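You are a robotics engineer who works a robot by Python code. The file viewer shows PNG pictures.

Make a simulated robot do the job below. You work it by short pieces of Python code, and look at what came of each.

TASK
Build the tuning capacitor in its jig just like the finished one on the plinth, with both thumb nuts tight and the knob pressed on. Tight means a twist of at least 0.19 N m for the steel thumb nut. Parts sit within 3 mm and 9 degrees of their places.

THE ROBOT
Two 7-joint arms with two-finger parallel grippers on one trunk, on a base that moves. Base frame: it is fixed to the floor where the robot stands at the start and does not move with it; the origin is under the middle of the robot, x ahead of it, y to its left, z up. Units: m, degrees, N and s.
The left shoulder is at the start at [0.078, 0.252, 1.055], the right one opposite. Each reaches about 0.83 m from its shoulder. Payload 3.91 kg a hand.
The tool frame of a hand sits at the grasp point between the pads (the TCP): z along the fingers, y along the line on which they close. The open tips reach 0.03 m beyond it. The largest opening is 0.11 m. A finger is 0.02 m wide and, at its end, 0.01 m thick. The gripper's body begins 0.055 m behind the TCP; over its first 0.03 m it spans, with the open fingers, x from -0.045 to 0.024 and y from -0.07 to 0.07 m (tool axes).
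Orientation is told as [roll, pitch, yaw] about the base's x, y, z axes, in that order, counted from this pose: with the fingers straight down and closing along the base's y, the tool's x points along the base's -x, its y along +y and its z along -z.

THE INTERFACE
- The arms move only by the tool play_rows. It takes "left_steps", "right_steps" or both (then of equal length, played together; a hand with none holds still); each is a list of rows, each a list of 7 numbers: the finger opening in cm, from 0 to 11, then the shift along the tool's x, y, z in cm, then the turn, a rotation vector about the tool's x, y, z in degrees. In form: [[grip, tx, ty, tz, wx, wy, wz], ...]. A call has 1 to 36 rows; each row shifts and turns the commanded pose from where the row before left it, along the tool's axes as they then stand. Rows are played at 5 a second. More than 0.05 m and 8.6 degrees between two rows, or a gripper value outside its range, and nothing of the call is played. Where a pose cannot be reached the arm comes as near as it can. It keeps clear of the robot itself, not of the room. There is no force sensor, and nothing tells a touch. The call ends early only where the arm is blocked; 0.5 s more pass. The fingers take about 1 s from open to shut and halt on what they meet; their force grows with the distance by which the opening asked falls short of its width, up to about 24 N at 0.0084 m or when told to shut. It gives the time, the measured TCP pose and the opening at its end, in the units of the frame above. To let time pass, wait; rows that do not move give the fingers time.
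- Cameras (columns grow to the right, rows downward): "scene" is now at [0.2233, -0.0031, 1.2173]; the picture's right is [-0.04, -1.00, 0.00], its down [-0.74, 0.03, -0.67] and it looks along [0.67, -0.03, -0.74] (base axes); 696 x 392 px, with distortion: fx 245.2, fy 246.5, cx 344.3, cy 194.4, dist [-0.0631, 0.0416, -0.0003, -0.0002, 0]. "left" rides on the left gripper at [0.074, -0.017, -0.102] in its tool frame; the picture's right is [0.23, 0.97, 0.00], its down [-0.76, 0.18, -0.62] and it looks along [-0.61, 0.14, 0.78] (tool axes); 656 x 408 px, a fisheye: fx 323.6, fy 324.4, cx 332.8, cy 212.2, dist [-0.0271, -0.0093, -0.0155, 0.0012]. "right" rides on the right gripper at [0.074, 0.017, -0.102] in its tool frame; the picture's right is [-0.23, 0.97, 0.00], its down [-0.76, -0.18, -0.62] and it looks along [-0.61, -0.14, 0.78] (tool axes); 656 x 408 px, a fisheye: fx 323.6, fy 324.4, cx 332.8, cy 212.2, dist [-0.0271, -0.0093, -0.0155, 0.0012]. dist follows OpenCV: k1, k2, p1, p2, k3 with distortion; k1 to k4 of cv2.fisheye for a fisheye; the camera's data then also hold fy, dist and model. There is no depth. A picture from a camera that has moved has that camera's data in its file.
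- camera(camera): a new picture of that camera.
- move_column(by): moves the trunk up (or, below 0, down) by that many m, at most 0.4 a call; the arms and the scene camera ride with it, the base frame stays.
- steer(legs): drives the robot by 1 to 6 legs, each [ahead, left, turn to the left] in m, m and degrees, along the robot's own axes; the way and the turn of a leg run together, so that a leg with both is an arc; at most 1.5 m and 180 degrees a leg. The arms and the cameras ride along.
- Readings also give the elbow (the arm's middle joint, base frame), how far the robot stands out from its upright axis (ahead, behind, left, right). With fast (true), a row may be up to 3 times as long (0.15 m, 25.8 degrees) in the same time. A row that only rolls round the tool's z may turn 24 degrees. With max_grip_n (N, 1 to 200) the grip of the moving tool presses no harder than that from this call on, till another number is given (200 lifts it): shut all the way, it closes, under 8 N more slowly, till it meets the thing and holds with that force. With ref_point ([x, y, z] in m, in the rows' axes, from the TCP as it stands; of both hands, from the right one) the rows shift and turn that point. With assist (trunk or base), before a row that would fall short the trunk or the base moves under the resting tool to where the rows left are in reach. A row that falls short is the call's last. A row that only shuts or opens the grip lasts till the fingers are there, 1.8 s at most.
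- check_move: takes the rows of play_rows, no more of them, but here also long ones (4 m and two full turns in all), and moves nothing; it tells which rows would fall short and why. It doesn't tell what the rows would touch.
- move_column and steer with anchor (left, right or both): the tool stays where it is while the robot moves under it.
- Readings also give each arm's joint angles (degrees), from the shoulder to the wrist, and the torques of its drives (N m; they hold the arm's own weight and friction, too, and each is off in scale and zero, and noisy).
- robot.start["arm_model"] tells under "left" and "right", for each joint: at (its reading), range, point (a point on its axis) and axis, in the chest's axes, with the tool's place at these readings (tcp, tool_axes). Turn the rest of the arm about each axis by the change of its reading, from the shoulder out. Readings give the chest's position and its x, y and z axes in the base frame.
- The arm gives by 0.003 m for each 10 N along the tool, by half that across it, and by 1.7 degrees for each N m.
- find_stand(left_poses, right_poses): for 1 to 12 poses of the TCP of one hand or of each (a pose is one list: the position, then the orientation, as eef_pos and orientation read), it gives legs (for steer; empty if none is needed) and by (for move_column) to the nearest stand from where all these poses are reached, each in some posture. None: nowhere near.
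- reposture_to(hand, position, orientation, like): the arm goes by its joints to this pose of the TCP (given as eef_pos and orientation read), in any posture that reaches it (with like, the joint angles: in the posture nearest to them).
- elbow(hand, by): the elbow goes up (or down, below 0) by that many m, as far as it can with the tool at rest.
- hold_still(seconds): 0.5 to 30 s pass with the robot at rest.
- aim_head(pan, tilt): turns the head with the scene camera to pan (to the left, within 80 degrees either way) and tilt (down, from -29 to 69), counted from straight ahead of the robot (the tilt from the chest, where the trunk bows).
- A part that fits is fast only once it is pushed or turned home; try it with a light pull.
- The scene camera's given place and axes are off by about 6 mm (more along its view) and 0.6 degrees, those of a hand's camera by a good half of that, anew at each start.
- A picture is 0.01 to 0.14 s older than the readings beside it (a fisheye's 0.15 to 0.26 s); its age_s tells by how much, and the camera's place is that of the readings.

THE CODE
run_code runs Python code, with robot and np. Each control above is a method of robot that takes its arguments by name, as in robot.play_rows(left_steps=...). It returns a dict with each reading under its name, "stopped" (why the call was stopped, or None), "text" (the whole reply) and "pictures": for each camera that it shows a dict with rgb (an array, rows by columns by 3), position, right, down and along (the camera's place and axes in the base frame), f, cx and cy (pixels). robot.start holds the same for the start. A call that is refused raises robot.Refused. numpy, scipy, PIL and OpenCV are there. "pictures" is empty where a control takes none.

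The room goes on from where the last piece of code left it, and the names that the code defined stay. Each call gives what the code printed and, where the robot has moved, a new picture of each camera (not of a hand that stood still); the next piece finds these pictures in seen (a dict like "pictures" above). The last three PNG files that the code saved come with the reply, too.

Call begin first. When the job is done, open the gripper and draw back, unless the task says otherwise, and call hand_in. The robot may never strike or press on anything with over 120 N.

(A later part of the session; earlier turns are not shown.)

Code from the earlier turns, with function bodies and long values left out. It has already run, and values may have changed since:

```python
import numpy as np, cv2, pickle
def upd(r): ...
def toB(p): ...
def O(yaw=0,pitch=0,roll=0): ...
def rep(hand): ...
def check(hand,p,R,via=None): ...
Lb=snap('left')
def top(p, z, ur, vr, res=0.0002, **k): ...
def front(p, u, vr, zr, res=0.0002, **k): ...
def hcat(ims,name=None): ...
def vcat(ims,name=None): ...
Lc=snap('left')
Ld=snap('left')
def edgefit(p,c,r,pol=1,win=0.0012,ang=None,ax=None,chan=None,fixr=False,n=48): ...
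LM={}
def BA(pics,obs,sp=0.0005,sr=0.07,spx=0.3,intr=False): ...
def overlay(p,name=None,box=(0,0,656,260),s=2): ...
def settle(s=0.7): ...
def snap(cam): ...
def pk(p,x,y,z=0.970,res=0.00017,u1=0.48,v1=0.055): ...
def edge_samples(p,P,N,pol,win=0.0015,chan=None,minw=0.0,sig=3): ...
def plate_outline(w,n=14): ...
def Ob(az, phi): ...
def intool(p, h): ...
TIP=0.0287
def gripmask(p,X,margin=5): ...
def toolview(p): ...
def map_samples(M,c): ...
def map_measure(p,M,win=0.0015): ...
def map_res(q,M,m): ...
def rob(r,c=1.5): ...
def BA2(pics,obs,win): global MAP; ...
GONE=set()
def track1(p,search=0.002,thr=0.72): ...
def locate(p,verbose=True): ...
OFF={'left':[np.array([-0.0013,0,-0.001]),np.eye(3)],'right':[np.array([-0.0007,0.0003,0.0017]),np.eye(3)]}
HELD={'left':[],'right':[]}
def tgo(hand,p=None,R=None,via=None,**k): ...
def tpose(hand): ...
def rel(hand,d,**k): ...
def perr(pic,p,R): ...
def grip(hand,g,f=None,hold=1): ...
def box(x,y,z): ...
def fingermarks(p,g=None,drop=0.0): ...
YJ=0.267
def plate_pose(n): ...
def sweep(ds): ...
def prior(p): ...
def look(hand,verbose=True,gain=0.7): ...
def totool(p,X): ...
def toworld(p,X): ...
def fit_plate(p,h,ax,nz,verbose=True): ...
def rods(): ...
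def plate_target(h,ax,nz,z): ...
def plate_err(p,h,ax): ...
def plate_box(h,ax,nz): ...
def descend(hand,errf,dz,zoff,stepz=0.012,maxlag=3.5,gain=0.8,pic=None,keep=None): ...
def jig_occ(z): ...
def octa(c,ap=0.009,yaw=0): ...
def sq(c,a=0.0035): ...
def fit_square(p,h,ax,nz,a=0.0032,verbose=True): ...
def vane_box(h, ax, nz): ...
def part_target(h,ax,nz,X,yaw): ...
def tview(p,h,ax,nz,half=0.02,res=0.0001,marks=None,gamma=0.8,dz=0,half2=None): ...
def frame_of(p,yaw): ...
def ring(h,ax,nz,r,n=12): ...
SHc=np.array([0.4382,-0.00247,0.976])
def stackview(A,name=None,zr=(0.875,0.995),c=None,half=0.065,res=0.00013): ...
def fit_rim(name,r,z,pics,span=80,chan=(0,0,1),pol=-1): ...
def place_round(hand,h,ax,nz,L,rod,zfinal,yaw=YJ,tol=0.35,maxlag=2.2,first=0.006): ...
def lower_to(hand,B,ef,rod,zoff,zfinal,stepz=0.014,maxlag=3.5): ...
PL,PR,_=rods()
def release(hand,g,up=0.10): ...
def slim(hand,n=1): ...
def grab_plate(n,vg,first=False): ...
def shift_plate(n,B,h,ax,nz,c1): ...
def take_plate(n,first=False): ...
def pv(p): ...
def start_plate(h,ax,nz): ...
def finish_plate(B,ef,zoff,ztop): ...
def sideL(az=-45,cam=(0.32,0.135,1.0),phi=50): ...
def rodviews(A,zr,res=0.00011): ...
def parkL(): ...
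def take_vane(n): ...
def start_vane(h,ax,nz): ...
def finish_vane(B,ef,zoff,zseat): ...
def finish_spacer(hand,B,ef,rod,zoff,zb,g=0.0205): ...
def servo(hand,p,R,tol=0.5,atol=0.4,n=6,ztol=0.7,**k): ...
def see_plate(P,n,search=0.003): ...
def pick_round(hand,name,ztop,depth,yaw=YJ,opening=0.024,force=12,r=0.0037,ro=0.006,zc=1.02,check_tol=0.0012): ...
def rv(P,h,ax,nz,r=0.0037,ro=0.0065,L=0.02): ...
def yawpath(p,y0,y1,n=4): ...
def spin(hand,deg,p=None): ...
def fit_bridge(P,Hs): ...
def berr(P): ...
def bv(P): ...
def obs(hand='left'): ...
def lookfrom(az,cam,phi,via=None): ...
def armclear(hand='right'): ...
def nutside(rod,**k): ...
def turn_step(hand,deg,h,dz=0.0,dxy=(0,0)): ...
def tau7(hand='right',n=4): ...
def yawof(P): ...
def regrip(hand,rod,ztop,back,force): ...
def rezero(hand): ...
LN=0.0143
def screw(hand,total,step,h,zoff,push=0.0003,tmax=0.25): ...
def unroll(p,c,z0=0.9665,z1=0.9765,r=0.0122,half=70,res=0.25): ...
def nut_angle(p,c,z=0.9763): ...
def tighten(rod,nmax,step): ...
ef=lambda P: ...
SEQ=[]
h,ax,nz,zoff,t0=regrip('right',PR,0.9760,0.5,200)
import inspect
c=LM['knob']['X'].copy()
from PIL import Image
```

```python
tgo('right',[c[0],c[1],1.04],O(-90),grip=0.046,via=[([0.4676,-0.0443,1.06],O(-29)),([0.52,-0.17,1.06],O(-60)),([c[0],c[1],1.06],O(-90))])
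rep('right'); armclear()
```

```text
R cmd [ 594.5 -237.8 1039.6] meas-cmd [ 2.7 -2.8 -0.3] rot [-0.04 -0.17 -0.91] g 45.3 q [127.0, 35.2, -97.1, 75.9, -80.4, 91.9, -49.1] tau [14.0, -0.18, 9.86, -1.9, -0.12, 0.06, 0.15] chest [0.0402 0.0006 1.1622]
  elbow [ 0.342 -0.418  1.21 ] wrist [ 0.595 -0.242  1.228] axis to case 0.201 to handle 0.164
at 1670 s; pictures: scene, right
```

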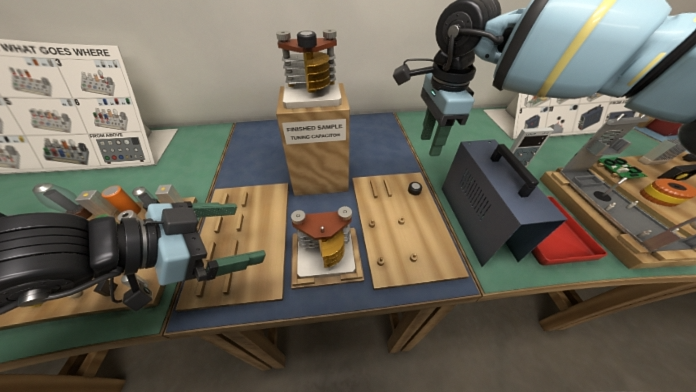

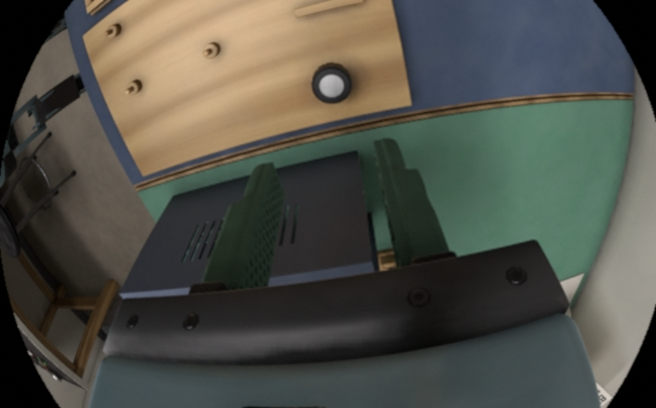

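```python
upd(robot.elbow(hand='right',by=0.06)); rep('right'); armclear()
tgo('right',[c[0],c[1],0.97],O(-90)); armclear()
K0=look('right',True,gain=1)
print(K0.keys())
c=LM['knob']['X'].copy()
c1,rf,e=edgefit(K0,c,0.0104,pol=-1); print((c1*1000).round(2),rf,e)
Image.fromarray(top(K0,c[2],(c[0]-0.03,c[0]+0.03),(c[1]-0.03,c[1]+0.03),0.0001)).save('k.png') if isinstance(top(K0,c[2],(c[0]-0.03,c[0]+0.03),(c[1]-0.03,c[1]+0.03),0.0001),np.ndarray) else top(K0,c[2],(c[0]-0.03,c[0]+0.03),(c[1]-0.03,c[1]+0.03),0.0001).save('k.png')
```

```text
R cmd [ 594.5 -237.8 1039.6] meas-cmd [ 2.9 -2.9 -0.6] rot [-0.14 -0.17 -1.  ] g 45.3 q [140.4, 30.8, -121.9, 75.7, -63.9, 79.2, -53.3] tau [14.64, -0.86, 9.5, -4.67, -0.08, 0.25, 0.09] chest [0.0391 0.0007 1.1677]
  elbow [ 0.334 -0.399  1.275] wrist [ 0.595 -0.241  1.23 ] axis to case 0.23 to handle 0.2
  elbow [ 0.344 -0.401  1.245] wrist [ 0.594 -0.242  1.159] axis to case 0.164 to handle 0.143
  loc: edges 26 holes 1 med 0.47 dev [-0.67 -0.14 -0.46] sd [0.12 0.2  0.35] true [ 593.99 -241.31  969.21] [  0.13   0.09 -90.52]
dict_keys(['position', 'right', 'down', 'along', 'f', 'cx', 'cy', 'fy', 'dist', 'model', 'age_s', 'rgb', 'cam', 't', 'pos0', 'R0', 'cp', 'cR', 'mp', 'mR', 'q', 'grip', 'chest', 'axes', 'tau', 'tp', 'tR', 'id', 'held', 'occ', 'zmin', 'd', 'sd', 'm'])
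[ 598.18 -237.91  888.49] 0.010083068902939028 0.0001076745260136536
at 1673 s; pictures: scene, right, k.png
```

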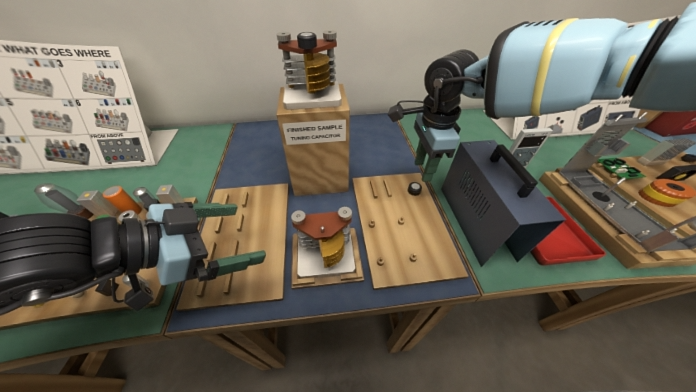

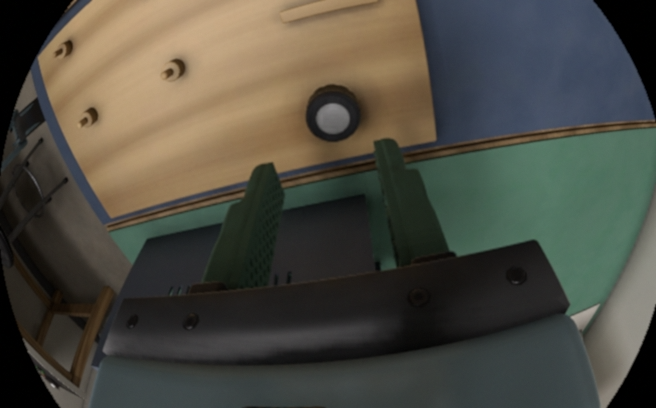

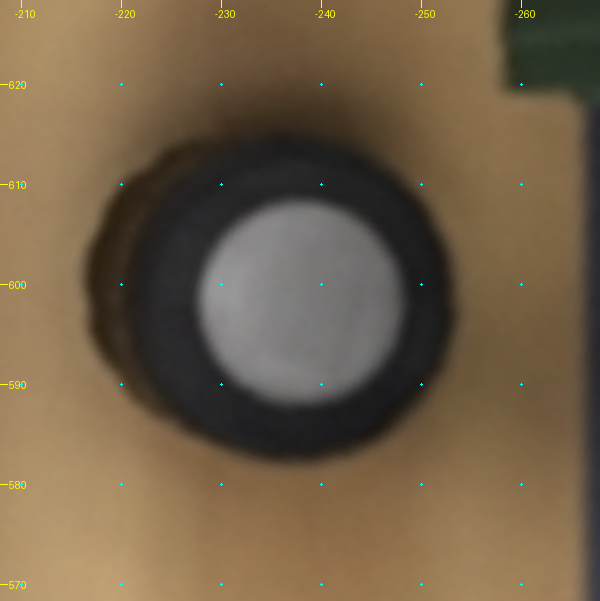

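```python
R=O(-90); yb=R@np.array([0,0.0004,0])
print(check('right',c+[0,0,TIP-0.013],R))
tgo('right',c-yb+[0,0,TIP+0.025],R); K1=look('right',True,gain=1); armclear()
K2=servo('right',c-yb+[0,0,TIP+0.005],R,tol=0.7,atol=0.5,ztol=1); armclear(); print(K2['tau'])
ims=[]
for P in (K0,K1,K2):
    c1,rf,e=edgefit(P,c,0.0102,pol=-1); print((c1*1000).round(2),round(rf*1000,2),round(e*1000,2))
ims=[top(K2,c[2],(c[0]-0.03,c[0]+0.03),(c[1]-0.03,c[1]+0.03),0.0001),top(K2,0.8701,(c[0]-0.03,c[0]+0.03),(c[1]-0.03,c[1]+0.03),0.0001)]
hcat(ims).save('k.png')
```

```text
every row is in reach
  loc: edges 21 holes 1 med 0.44 dev [-0.48 -0.16 -0.15] sd [0.08 0.17 0.23] true [ 598.89 -237.86  941.79] [  0.1    0.06 -90.57]
  elbow [ 0.351 -0.394  1.23 ] wrist [ 0.599 -0.238  1.132] axis to case 0.143 to handle 0.125
  servo 1 err [0.04 0.24 0.18] [ 0.06 -0.07 -0.01] sd [0.06 0.15 0.19] n 20 
  elbow [ 0.354 -0.393  1.22 ] wrist [ 0.598 -0.238  1.113] axis to case 0.127 to handle 0.111
[14.6, -0.79, 8.77, -4.28, -0.04, 0.15, 0.1]
[ 598.18 -237.91  888.49] 10.08 0.11
[ 598.32 -238.2   888.49] 10.07 0.08
[ 598.38 -238.09  888.49] 10.1 0.1
at 1677 s; pictures: scene, right, k.png
```

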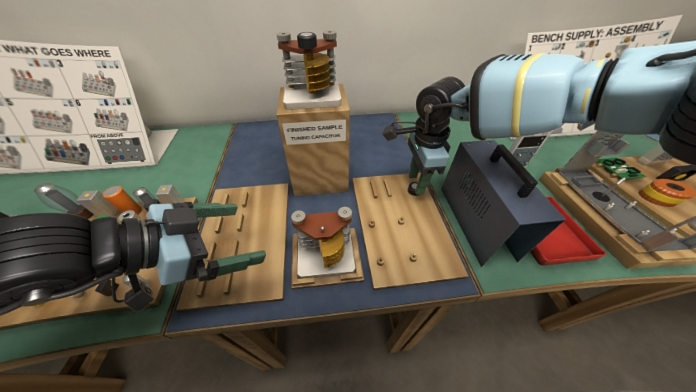

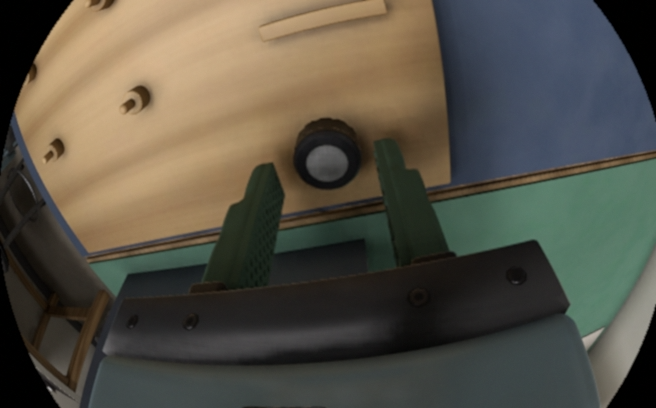

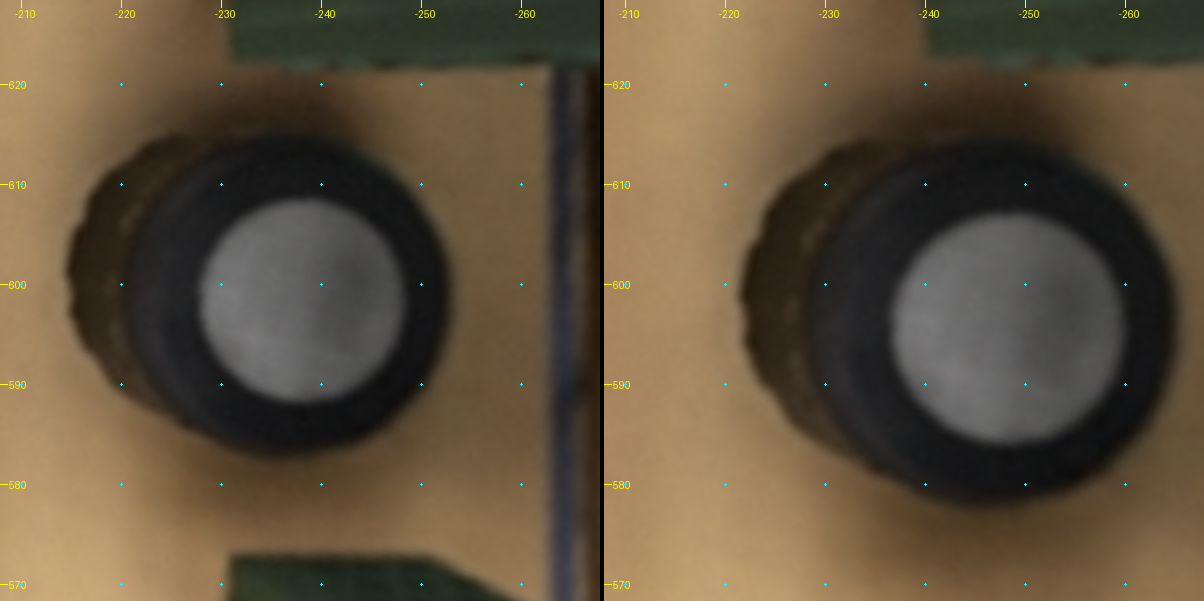

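```python
c=np.array([0.59837,-0.23805,0.88849]); GONE.add('knob')
K3=servo('right',c-yb+[0,0,TIP-0.0135],R,tol=0.8,atol=0.5,ztol=0.8); armclear(); print(K3['tau'])
print('grip',grip('right',0.0,15)); K4=look('right',False,gain=0)
ax,nz=frame_of(K4,-90); h0=totool(K4,c); ro=0.0162
HELD['right']=[np.vstack([ring(h0,ax,nz,ro+0.001),ring(h0-0.0185*nz,ax,nz,ro+0.001)])]
rel('right',[0,0,0.015],step=0.005); K5=look('right',False); ims=[]
for P in (K3,K4,K5):
    hh=totool(P,c) if P is K3 else h0
    h1,rf,e=edgefit(toolview(P),hh,0.0101,pol=-1,ax=(ax,np.cross(nz,ax))); print('  map',(hh*1000).round(2),'fit',(h1*1000).round(2),round(rf*1000,2),round(e*1000,2),'grip',P['grip'],P['tau'])
    ims.append(tview(P,hh,ax,nz,0.026,0.00012,marks=np.vstack([ring(hh,ax,nz,0.0101),ring(hh-0.0184*nz,ax,nz,0.016,24)]),gamma=0.6))
hcat(ims).save('k.png'); print(ax,nz)
```

```text
servo 0 err [ 0.02 -0.43 -0.11] [ 0.08 -0.03  0.03] sd [0.14 0.3  0.36] n 18 
  elbow [ 0.356 -0.392  1.209] wrist [ 0.598 -0.239  1.094] axis to case 0.111 to handle 0.097
[14.98, -0.25, 8.77, -3.95, -0.03, 0.15, 0.1]
grip 0.033
  map [ 0.41  0.37 15.09] fit [ 0.15  0.27 15.09] 10.12 0.08 grip 0.0453 [14.98, -0.25, 8.77, -3.95, -0.03, 0.15, 0.1]
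  map [ 0.51  0.34 15.08] fit [ 0.23  0.22 15.08] 10.13 0.09 grip 0.0329 [14.76, -0.57, 8.77, -4.04, -0.04, 0.15, 0.09]
  map [ 0.51  0.34 15.08] fit [ 0.24  0.23 15.08] 10.12 0.08 grip 0.0329 [14.75, -0.85, 8.94, -4.11, -0.07, 0.12, 0.1]
[-0.99999895 -0.00052903 -0.00135148] [ 0.00135116  0.00060229 -0.99999891]
at 1681 s; pictures: scene, right, k.png
```

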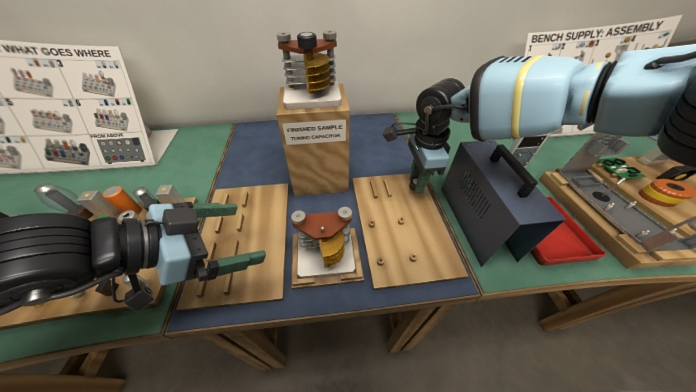

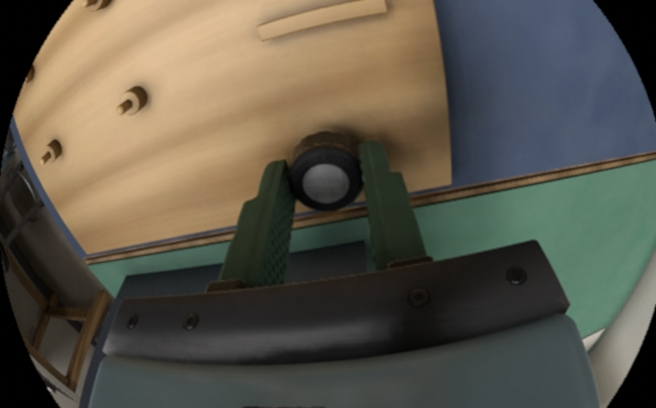

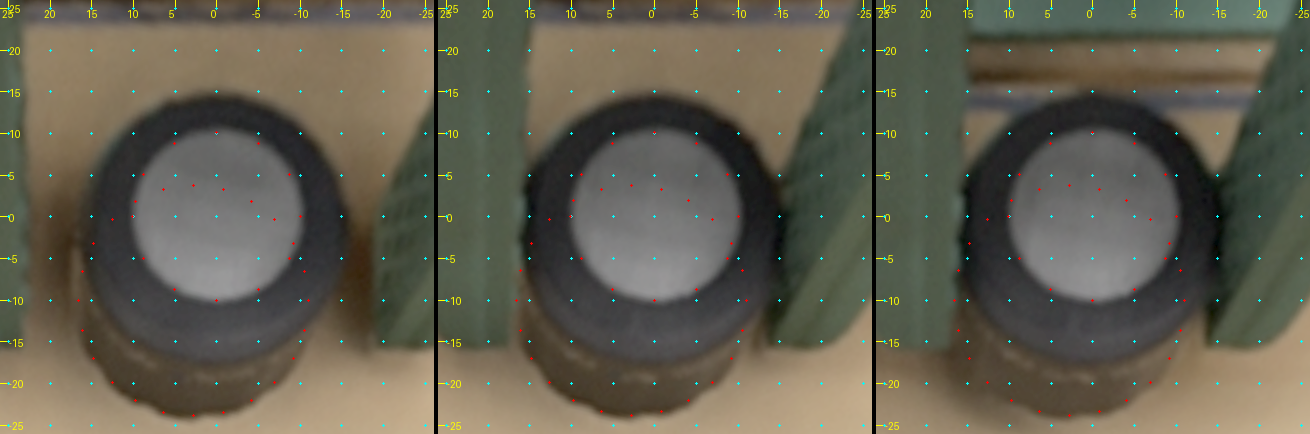

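```python
hk=h1.copy(); axk,nzk=ax.copy(),nz.copy(); Lk=0.0184
p,Rk=part_target(hk,axk,nzk,SHc+[0,0,Lk+0.030],YJ); print(p, SHc)
via=[([c[0],c[1],1.06],O(-90)),([0.52,-0.15,1.065],O(-45)),([p[0],p[1],1.06],Rk)]
t=check('right',p,Rk,via=via); print(t); assert 'every row' in t
tgo('right',p,Rk,via=via); K6=look('right',True,gain=1)
K7=servo('right',p,Rk,tol=0.5,atol=0.5); rep('right')
hh,rf,e=edgefit(toolview(K7),hk,0.0101,pol=-1,ax=(axk,np.cross(nzk,axk))); print((hh*1000).round(2),rf,e)
Lo=obs()
im=top(K7,SHc[2],(SHc[0]-0.025,SHc[0]+0.025),(SHc[1]-0.025,SHc[1]+0.025),0.0001)
im.save('k.png')
stackview(Lo,'sv.png',zr=(0.94,1.04),c=SHc,half=0.065)
```

```text
[ 0.43846492 -0.00270779  1.03948386] [ 0.4382  -0.00247  0.976  ]
every row is in reach
  loc: edges 79 holes 0 med 0.6 dev [ 1.01 -0.53  0.17] sd [0.13 0.12 0.12] true [ 443.29   -0.1  1038.02] [0.03 0.13 0.29]
  servo 5 err [-0.84 -0.51 -0.22] [-0.    0.   -0.01] sd [0.16 0.12 0.12] n 61 NOT IN TOL
R cmd [ 433.4   -3.2 1039.9] meas-cmd [ 4.2  0.1 -0.1] rot [-0.04 -0.06 -0.75] g 32.9 q [138.5, 13.0, -105.5, 99.6, -67.9, 77.2, -99.3] tau [12.38, 1.48, 9.82, -4.23, -0.04, 0.15, 0.11] chest [0.0403 0.0001 1.1667]
[ 0.27  0.29 15.08] 0.010166789100971272 6.626390903894137e-05
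at 1694 s; pictures: scene, right, k.png, sv.png
```

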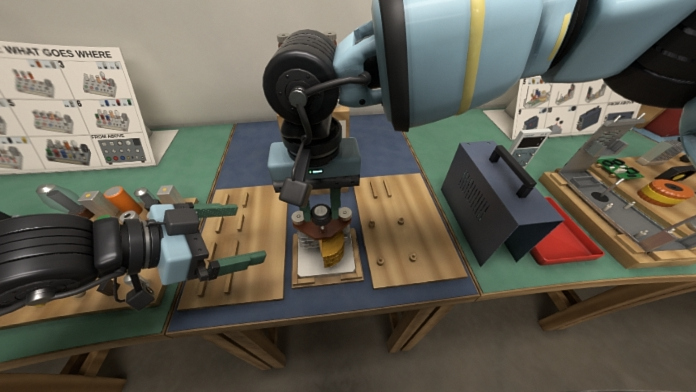

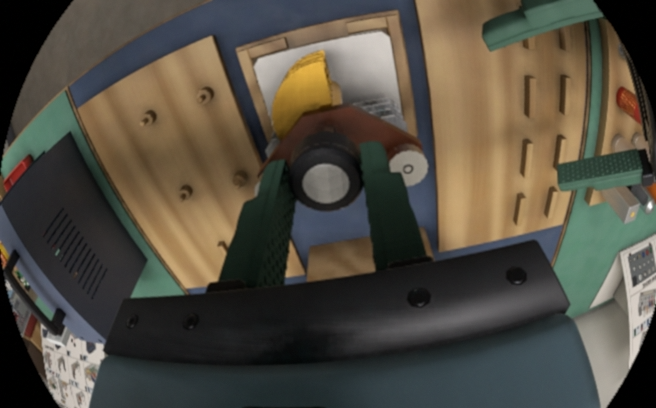

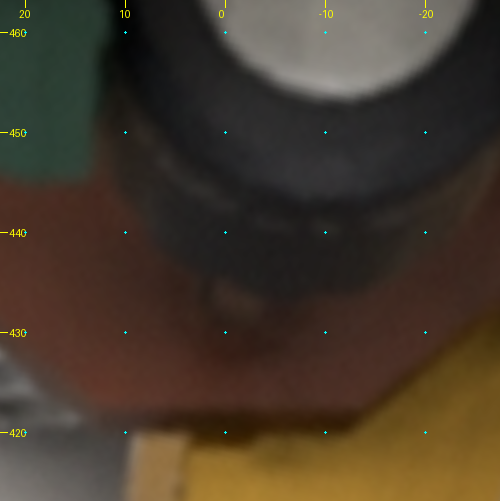

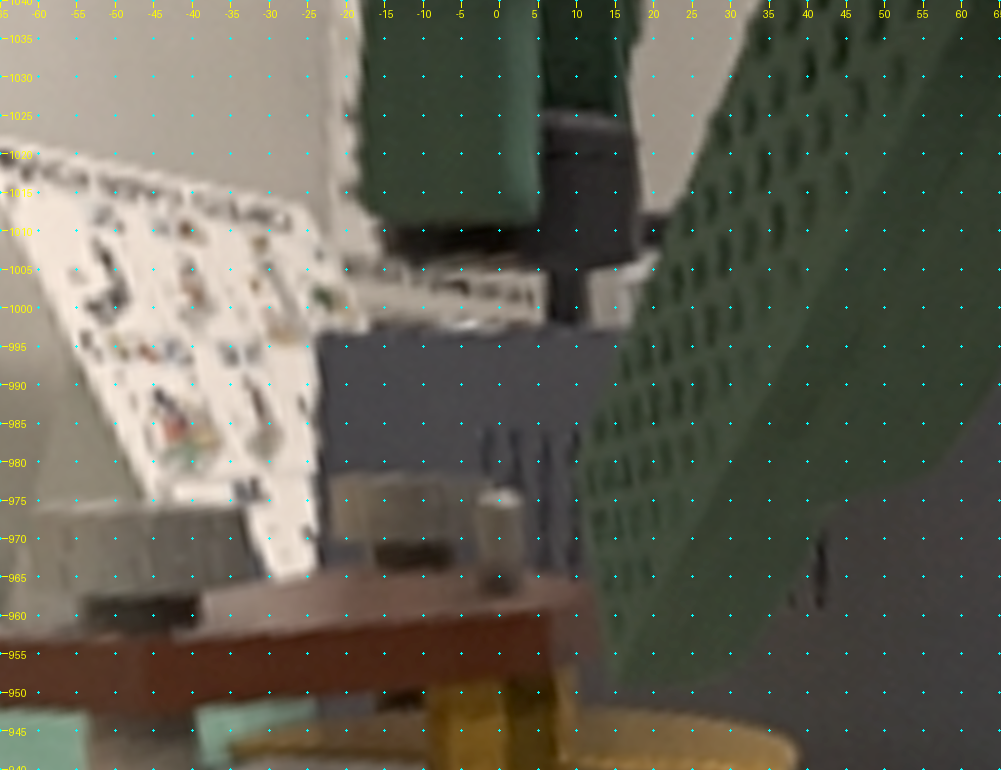

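```python
rel('right',[0,0,0.022],step=0.011); K8=look('right',True)
def ringw(X,r,n=16): 
    a=np.linspace(0,2*np.pi,n,endpoint=False); return X+np.c_[r*np.cos(a),r*np.sin(a),0*a]
ims=[top(K8,SHc[2],(SHc[0]-0.016,SHc[0]+0.016),(SHc[1]-0.016,SHc[1]+0.016),0.00006,gamma=0.6),
     top(K8,PL[2],(PL[0]-0.016,PL[0]+0.016),(PL[1]-0.016,PL[1]+0.016),0.00006,gamma=0.6)]
hcat(ims).save('k.png')
for r in (0.0015,0.002,0.0025):
    try:
        c1,rf,e=edgefit(K8,SHc,r,pol=-1); print(r,((c1-SHc)*1000).round(2),round(rf*1000,2),round(e*1000,2))
    except Exception as ex: print(ex)
for r,pol in ((0.0122,-1),):
    c1,rf,e=edgefit(K8,PL,r,pol=pol); print('nutL',((c1-PL)*1000).round(2),round(rf*1000,2),round(e*1000,2))
```

```text
loc: edges 109 holes 0 med 0.45 dev [ 1.06 -0.01 -0.32] sd [0.14 0.12 0.12] true [ 438.55   -3.31 1062.52] [0.05 0.15 0.32]
0.0015 [0.18 0.66 0.  ] 2.36 0.16
0.002 [0.09 0.67 0.  ] 2.44 0.17
0.0025 [0.08 0.61 0.  ] 2.41 0.15
nutL [ 0.36 -0.09  0.  ] 12.49 0.19
at 1695 s; pictures: scene, right, k.png
```

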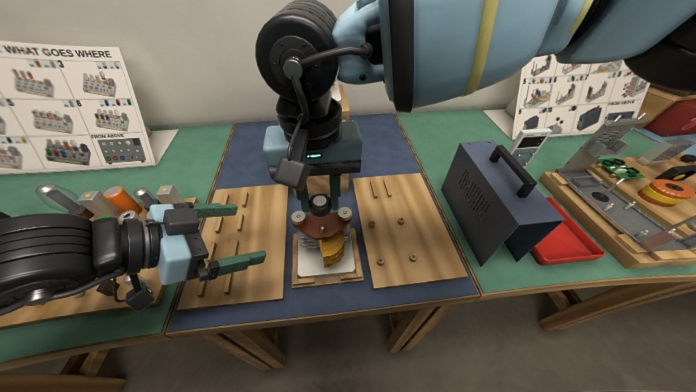

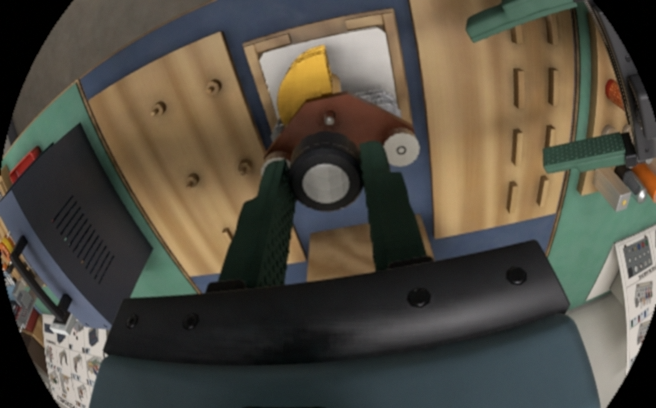

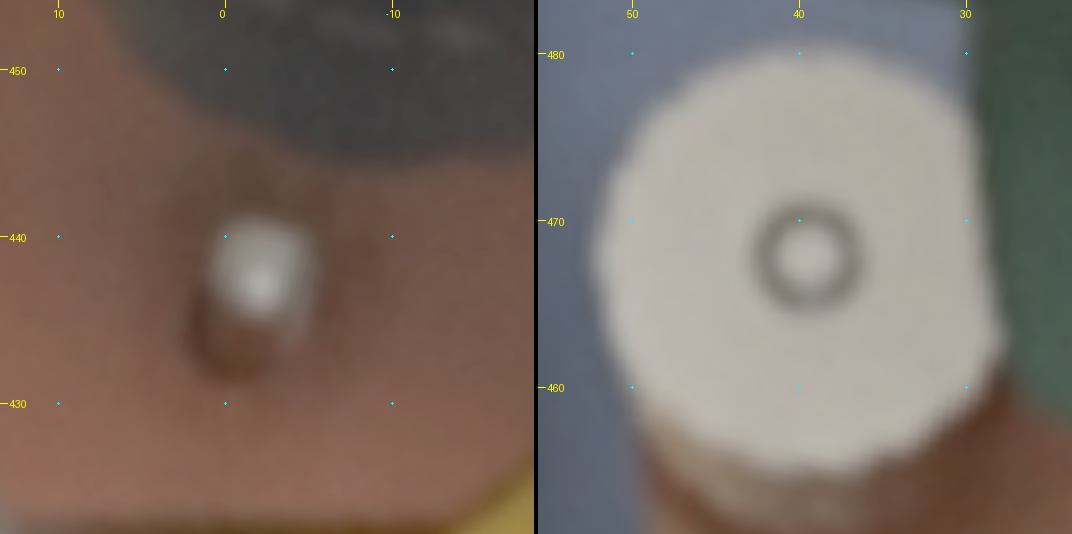

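```python
print(grip('right',0.0,200)); K9=look('right',False)
hh,rf,e=edgefit(toolview(K9),hk,0.0101,pol=-1,ax=(axk,np.cross(nzk,axk))); print((hh*1000).round(2),rf,e); hk=hh.copy()
SHk=np.array([0.4382,-0.0022,0.976])
p,Rk=part_target(hk,axk,nzk,SHk+[0,0,Lk+0.0025],YJ)
tgo('right',p+[0,0,0.008],Rk,step=0.015); look('right',False,gain=1)
KA=servo('right',p,Rk,tol=0.35,atol=0.5,n=10)
ef=lambda P:(toworld(P,hk-Lk*nzk)-SHk)*1000
zoff=(OFF['right'][0][2]+KA['tp'][2]-KA['cp'][2])/2; print('hover',ef(KA).round(2),'zoff',round(zoff*1000,1),KA['tau'])
Lo=obs(); stackview(Lo,'sv.png',zr=(0.95,1.01),c=SHk,half=0.04,res=0.0001)
```

```text
0.0326
[ 0.27  0.28 15.08] 0.010178576593332 7.833863448759837e-05
  servo 4 err [-0.01  0.24  0.5 ] [ 0.06  0.15 -0.01] sd [0.12 0.12 0.16] n 60 
hover [-0.09  0.28  3.  ] zoff -0.4 [12.46, 1.39, 9.81, -3.87, -0.04, 0.16, 0.1]
at 1704 s; pictures: scene, right, sv.png
```

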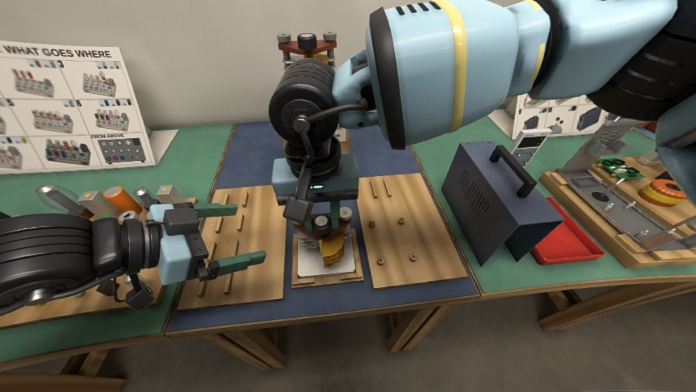

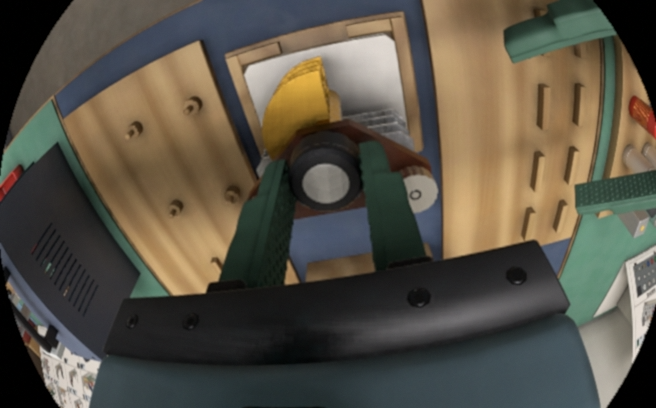

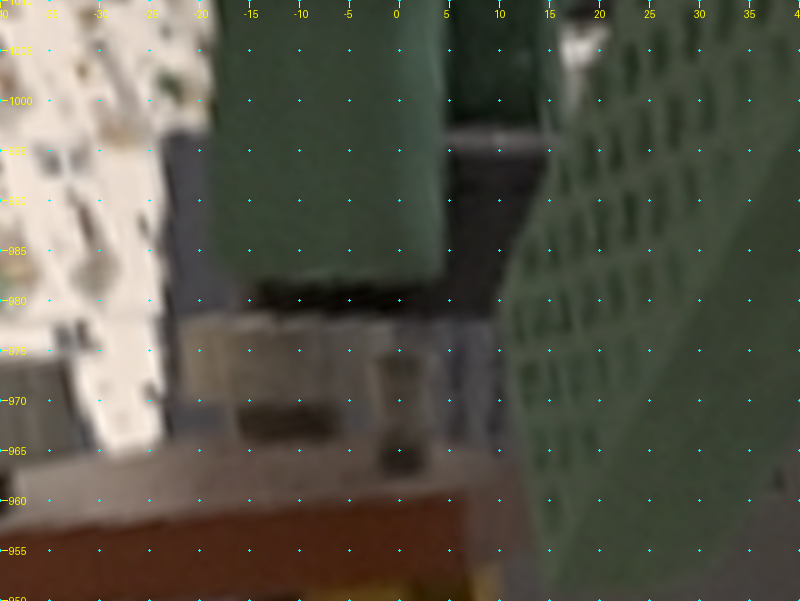

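```python
out=descend('right',ef,0.008,zoff,stepz=0.002,maxlag=2.2,gain=0.4,pic=KA); KB=out[-1]
hh,rf,e=edgefit(toolview(KB),hk,0.0101,pol=-1,ax=(axk,np.cross(nzk,axk))); print((hh*1000).round(2),rf,e, ef(KB).round(2))
Lo=obs(); stackview(Lo,'sv.png',zr=(0.95,1.01),c=SHk,half=0.04,res=0.0001)
```

```text
z 1010.3 err [-0.22  0.43] lag -0.1 cmd [433.3  -2.5] tau [12.67, 1.14, 9.87, -3.88, -0.04, 0.17, 0.07]
  z 1009.0 err [-0.31  0.36] lag 0.5 cmd [433.4  -2.7] tau [12.61, 1.17, 10.01, -3.96, -0.01, 0.17, 0.12]
  z 1007.6 err [-0.18  0.27] lag 1.2 cmd [433.5  -2.8] tau [11.69, 1.09, 9.02, -3.09, 0.19, 0.05, 0.11]
  z 1006.1 err [ 0.28 -0.23] lag 1.7 cmd [433.6  -2.9] tau [12.12, 0.8, 10.14, -3.91, 0.12, 0.02, 0.05]
[ 0.29  0.29 15.08] 0.010177239480346986 6.74519714519732e-05 [ 0.28 -0.23 -3.38]
at 1708 s; pictures: scene, right, sv.png
```

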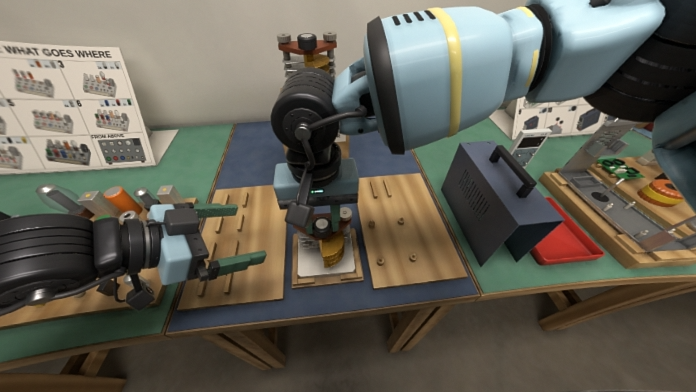

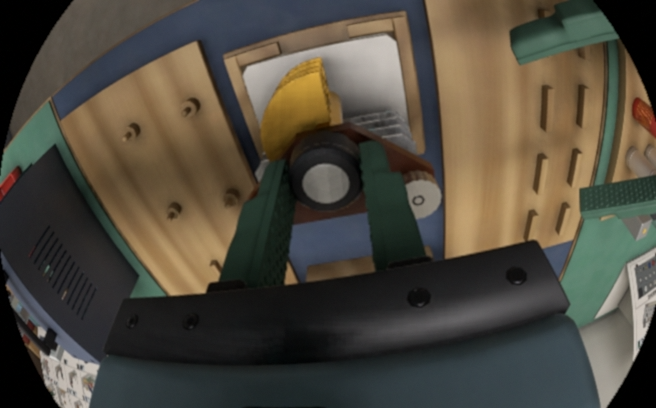

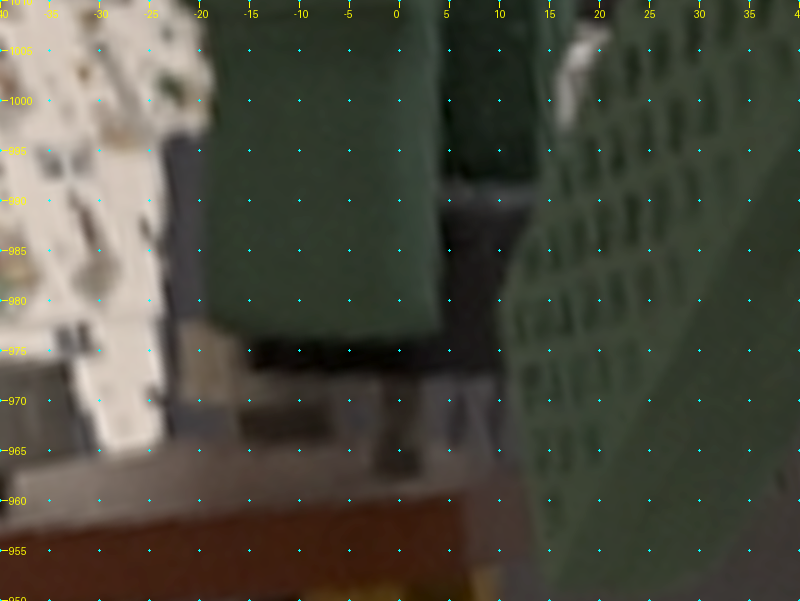

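```python
def kstep(dz):
    global KB
    rel('right',[0,0,-dz],step=0.004); KB=look('right',False,gain=0)
    hh,rf,e=edgefit(toolview(KB),hk,0.0101,pol=-1,ax=(axk,np.cross(nzk,axk)))
    lag=(KB['tp'][2]-KB['cp'][2]-zoff)*1000
    print('cmd',round(KB['cp'][2]*1000,1),'z',round(KB['tp'][2]*1000,1),'mz',round(KB['mp'][2]*1000,1),'ef',ef(KB).round(2),'lag',round(lag,1),'cap',(hh*1000).round(2),round(rf*1000,2),'tau',KB['tau'])
    return lag
for i in range(6):
    if kstep(0.002)>6: break
Lo=obs(); stackview(Lo,'sv.png',zr=(0.95,1.01),c=SHk,half=0.04,res=0.0001)
```

```text
cmd 1002.8 z 1003.1 mz 1003.5 ef [ 0.04 -0.14 -6.41] lag 0.7 cap [ 0.29  0.28 15.08] 10.17 tau [12.48, 1.29, 9.9, -3.82, 0.05, 0.15, 0.11]
cmd 1000.8 z 1000.9 mz 1001.2 ef [-0.15 -0.05 -8.55] lag 0.5 cap [ 0.28  0.29 15.08] 10.18 tau [12.61, 1.18, 9.85, -3.97, -0.01, 0.15, 0.08]
cmd 998.8 z 998.8 mz 999.4 ef [  0.05  -0.15 -10.66] lag 0.4 cap [ 0.28  0.28 15.08] 10.18 tau [12.56, 1.18, 9.76, -3.78, 0.01, 0.15, 0.08]
cmd 996.8 z 998.7 mz 999.3 ef [  0.46  -0.33 -10.81] lag 2.3 cap [ 0.27  0.29 15.08] 10.18 tau [11.5, 1.19, 7.84, -2.92, 0.07, 0.45, 0.1]
cmd 994.8 z 999.0 mz 999.5 ef [  0.41  -0.26 -10.52] lag 4.6 cap [ 0.29  0.3  15.08] 10.19 tau [10.38, 1.0, 5.87, -2.59, -0.05, 0.38, 0.1]
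cmd 992.8 z 999.0 mz 999.5 ef [  0.37  -0.21 -10.52] lag 6.6 cap [ 0.27  0.29 15.08] 10.19 tau [9.24, 0.81, 4.69, -2.15, -0.1, 0.27, 0.13]
at 1715 s; pictures: scene, right, sv.png
```

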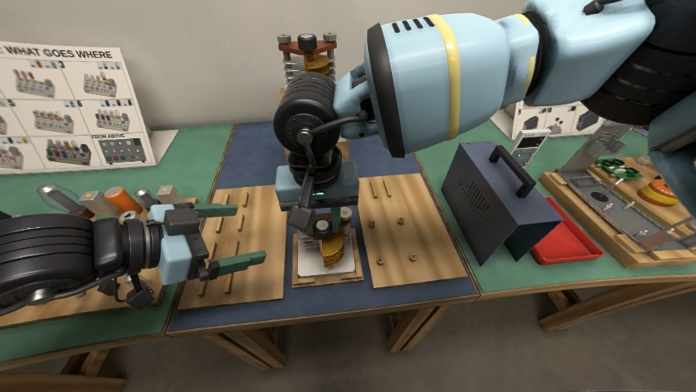

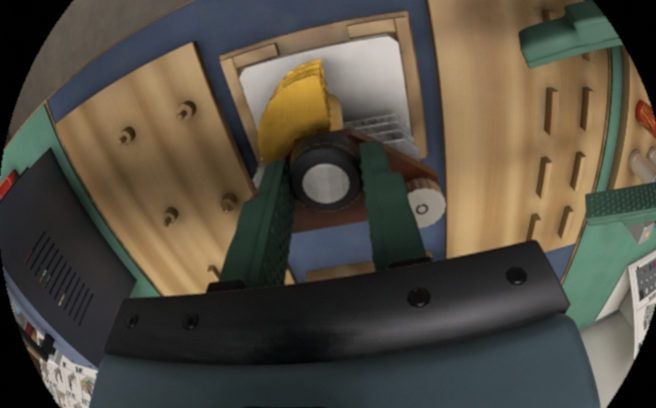

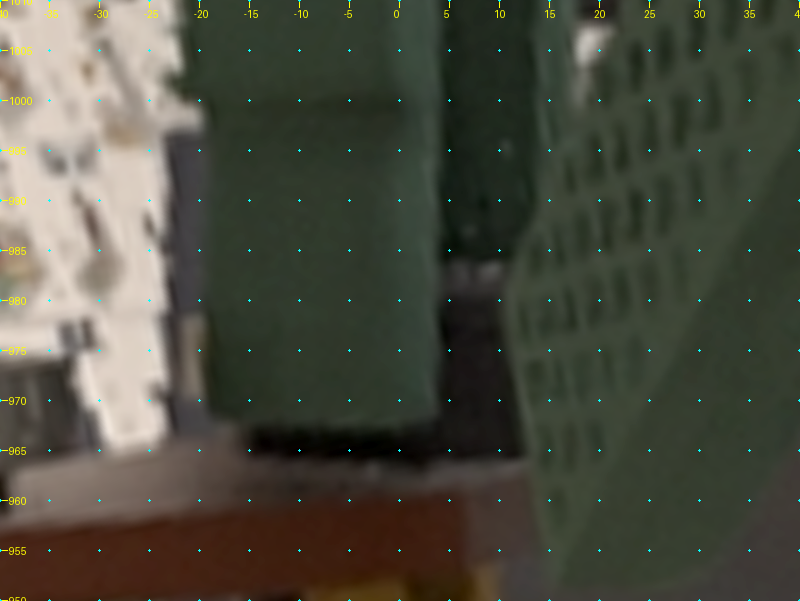

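```python
rel('right',[0,0,0.006],step=0.003); kstep(0.0)
print([ (n,P['position'].round(4)) for n,P in (('Lb',Lb),('Lc',Lc),('Ld',Ld))])
ims=[front(P,0.675,(-0.065,0.06),(1.16,1.235),0.00012,gamma=0.6) for P in (Lb,Lc)]
vcat(ims).save('k.png')
```

```text
cmd 998.8 z 999.1 mz 999.6 ef [  0.48  -0.22 -10.39] lag 0.7 cap [ 0.27  0.28 15.08] 10.18 tau [12.52, 1.2, 9.68, -3.85, -0.04, 0.21, 0.11]
[('Lb', array([0.4505, 0.0209, 1.1647])), ('Lc', array([0.4541, 0.0012, 1.1373])), ('Ld', array([0.4843, 0.0031, 1.2998]))]
at 1717 s; pictures: scene, k.png
```

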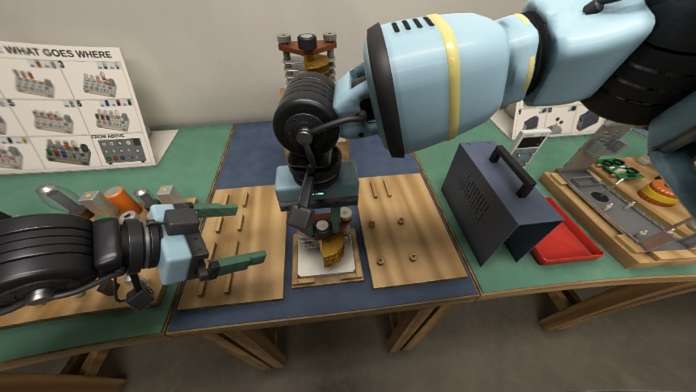

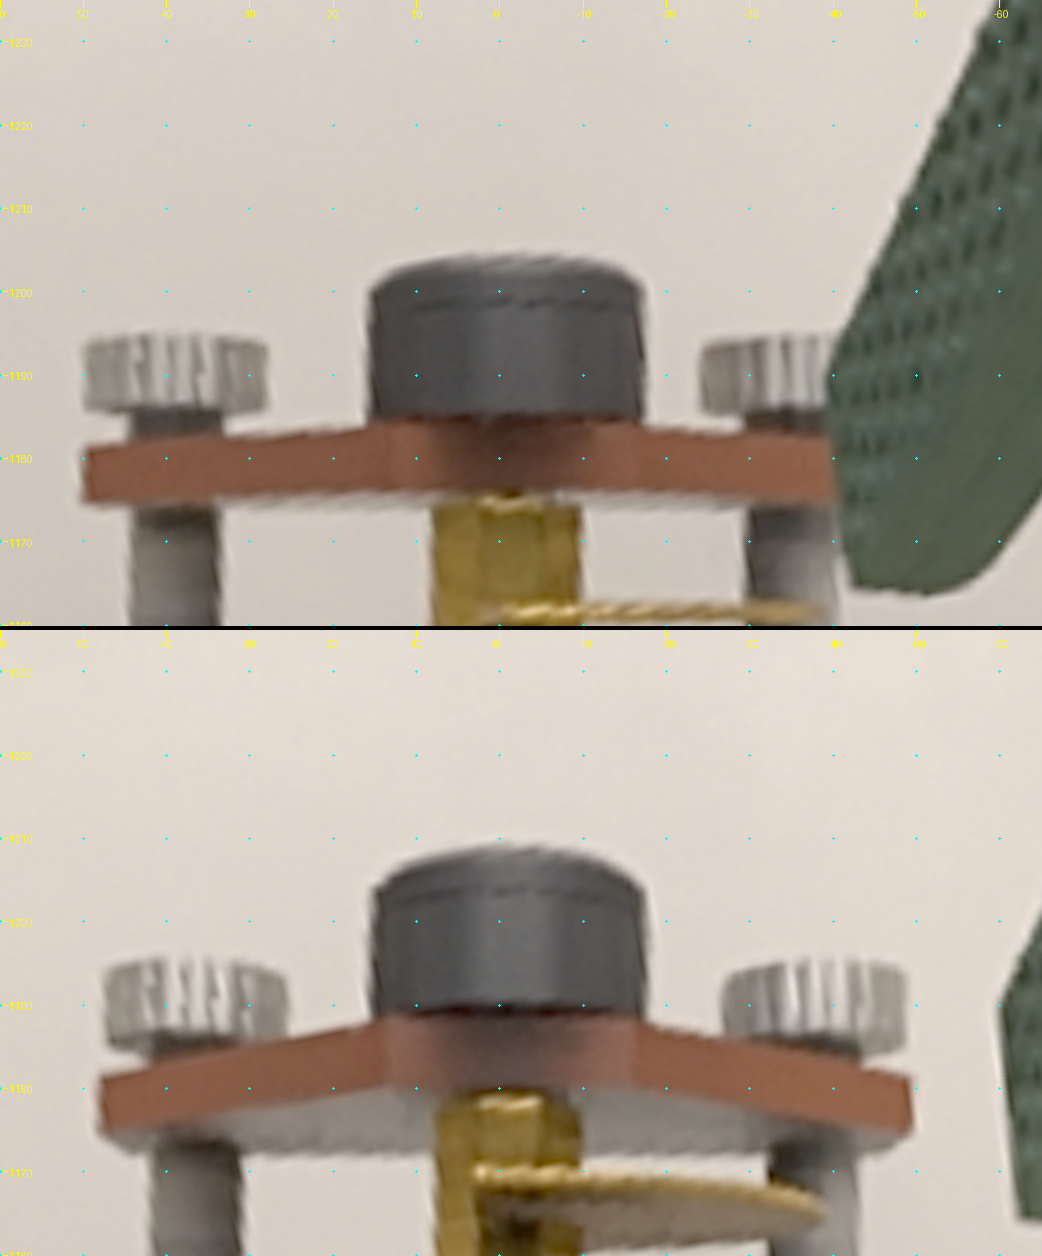

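```python
for i in range(4):
    lag=kstep(-0.001)
    if lag<-1.4: break
Lo=obs(); stackview(Lo,'sv.png',zr=(0.93,1.01),c=SHk,half=0.045,res=0.0001)
```

```text
cmd 999.8 z 999.1 mz 999.6 ef [  0.48  -0.24 -10.37] lag -0.3 cap [ 0.29  0.29 15.08] 10.19 tau [13.27, 1.31, 10.94, -4.54, -0.1, 0.21, 0.11]
cmd 1000.8 z 999.1 mz 999.6 ef [  0.52  -0.23 -10.4 ] lag -1.3 cap [ 0.28  0.28 15.08] 10.18 tau [13.46, 1.44, 10.99, -4.52, -0.07, 0.16, 0.11]
cmd 1001.8 z 999.1 mz 999.7 ef [  0.54  -0.23 -10.39] lag -2.3 cap [ 0.28  0.29 15.08] 10.19 tau [14.11, 1.52, 12.08, -5.1, -0.11, 0.21, 0.08]
at 1720 s; pictures: scene, sv.png
```

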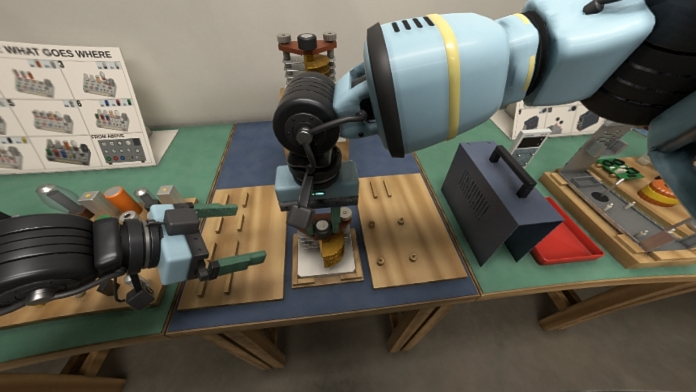

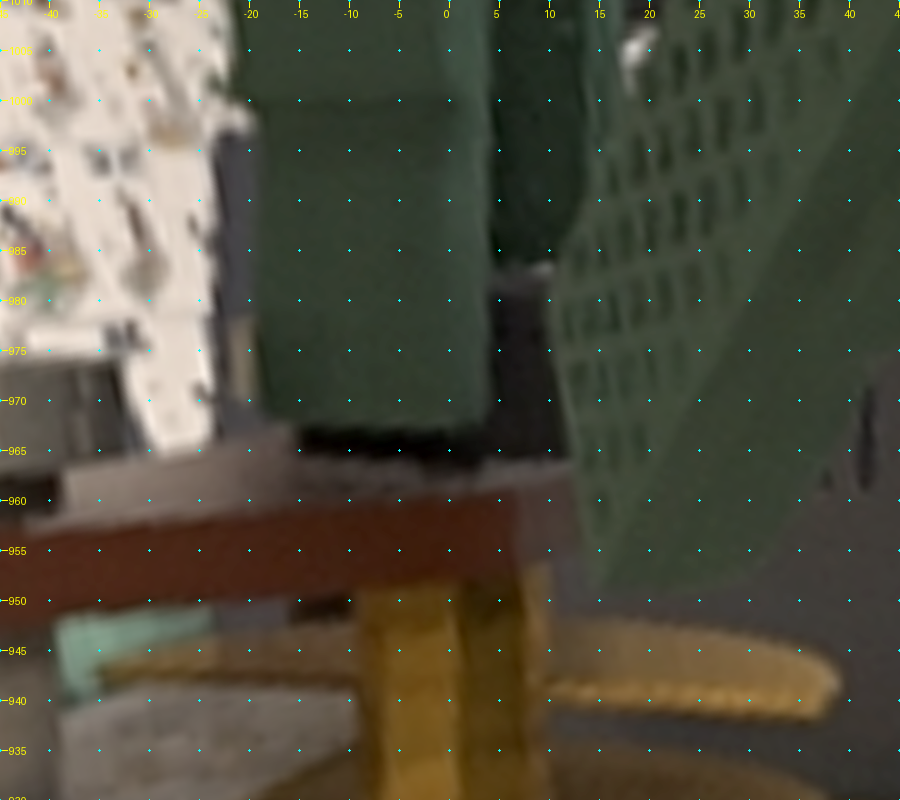

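```python
kstep(0.003)
OFF['right'][0][2]=zoff
release('right',0.046,up=0.07); KC=look('right',True)
Lo=obs(); stackview(Lo,'sv.png',zr=(0.875,0.995),c=SHk,half=0.065)
top(KC,0.9838,(0.38,0.50),(-0.07,0.07),0.00016).save('k.png')
```

```text
cmd 998.8 z 999.0 mz 999.6 ef [  0.41  -0.23 -10.49] lag 0.6 cap [ 0.28  0.29 15.08] 10.18 tau [11.9, 1.12, 8.89, -3.55, -0.05, 0.05, 0.11]
  open 0.0463
  loc: edges 91 holes 0 med 0.61 dev [ 0.49 -0.36 -0.28] sd [0.16 0.13 0.12] true [ 437.97   -3.48 1067.24] [0.04 0.04 0.37]
at 1724 s; pictures: scene, right, sv.png, k.png
```

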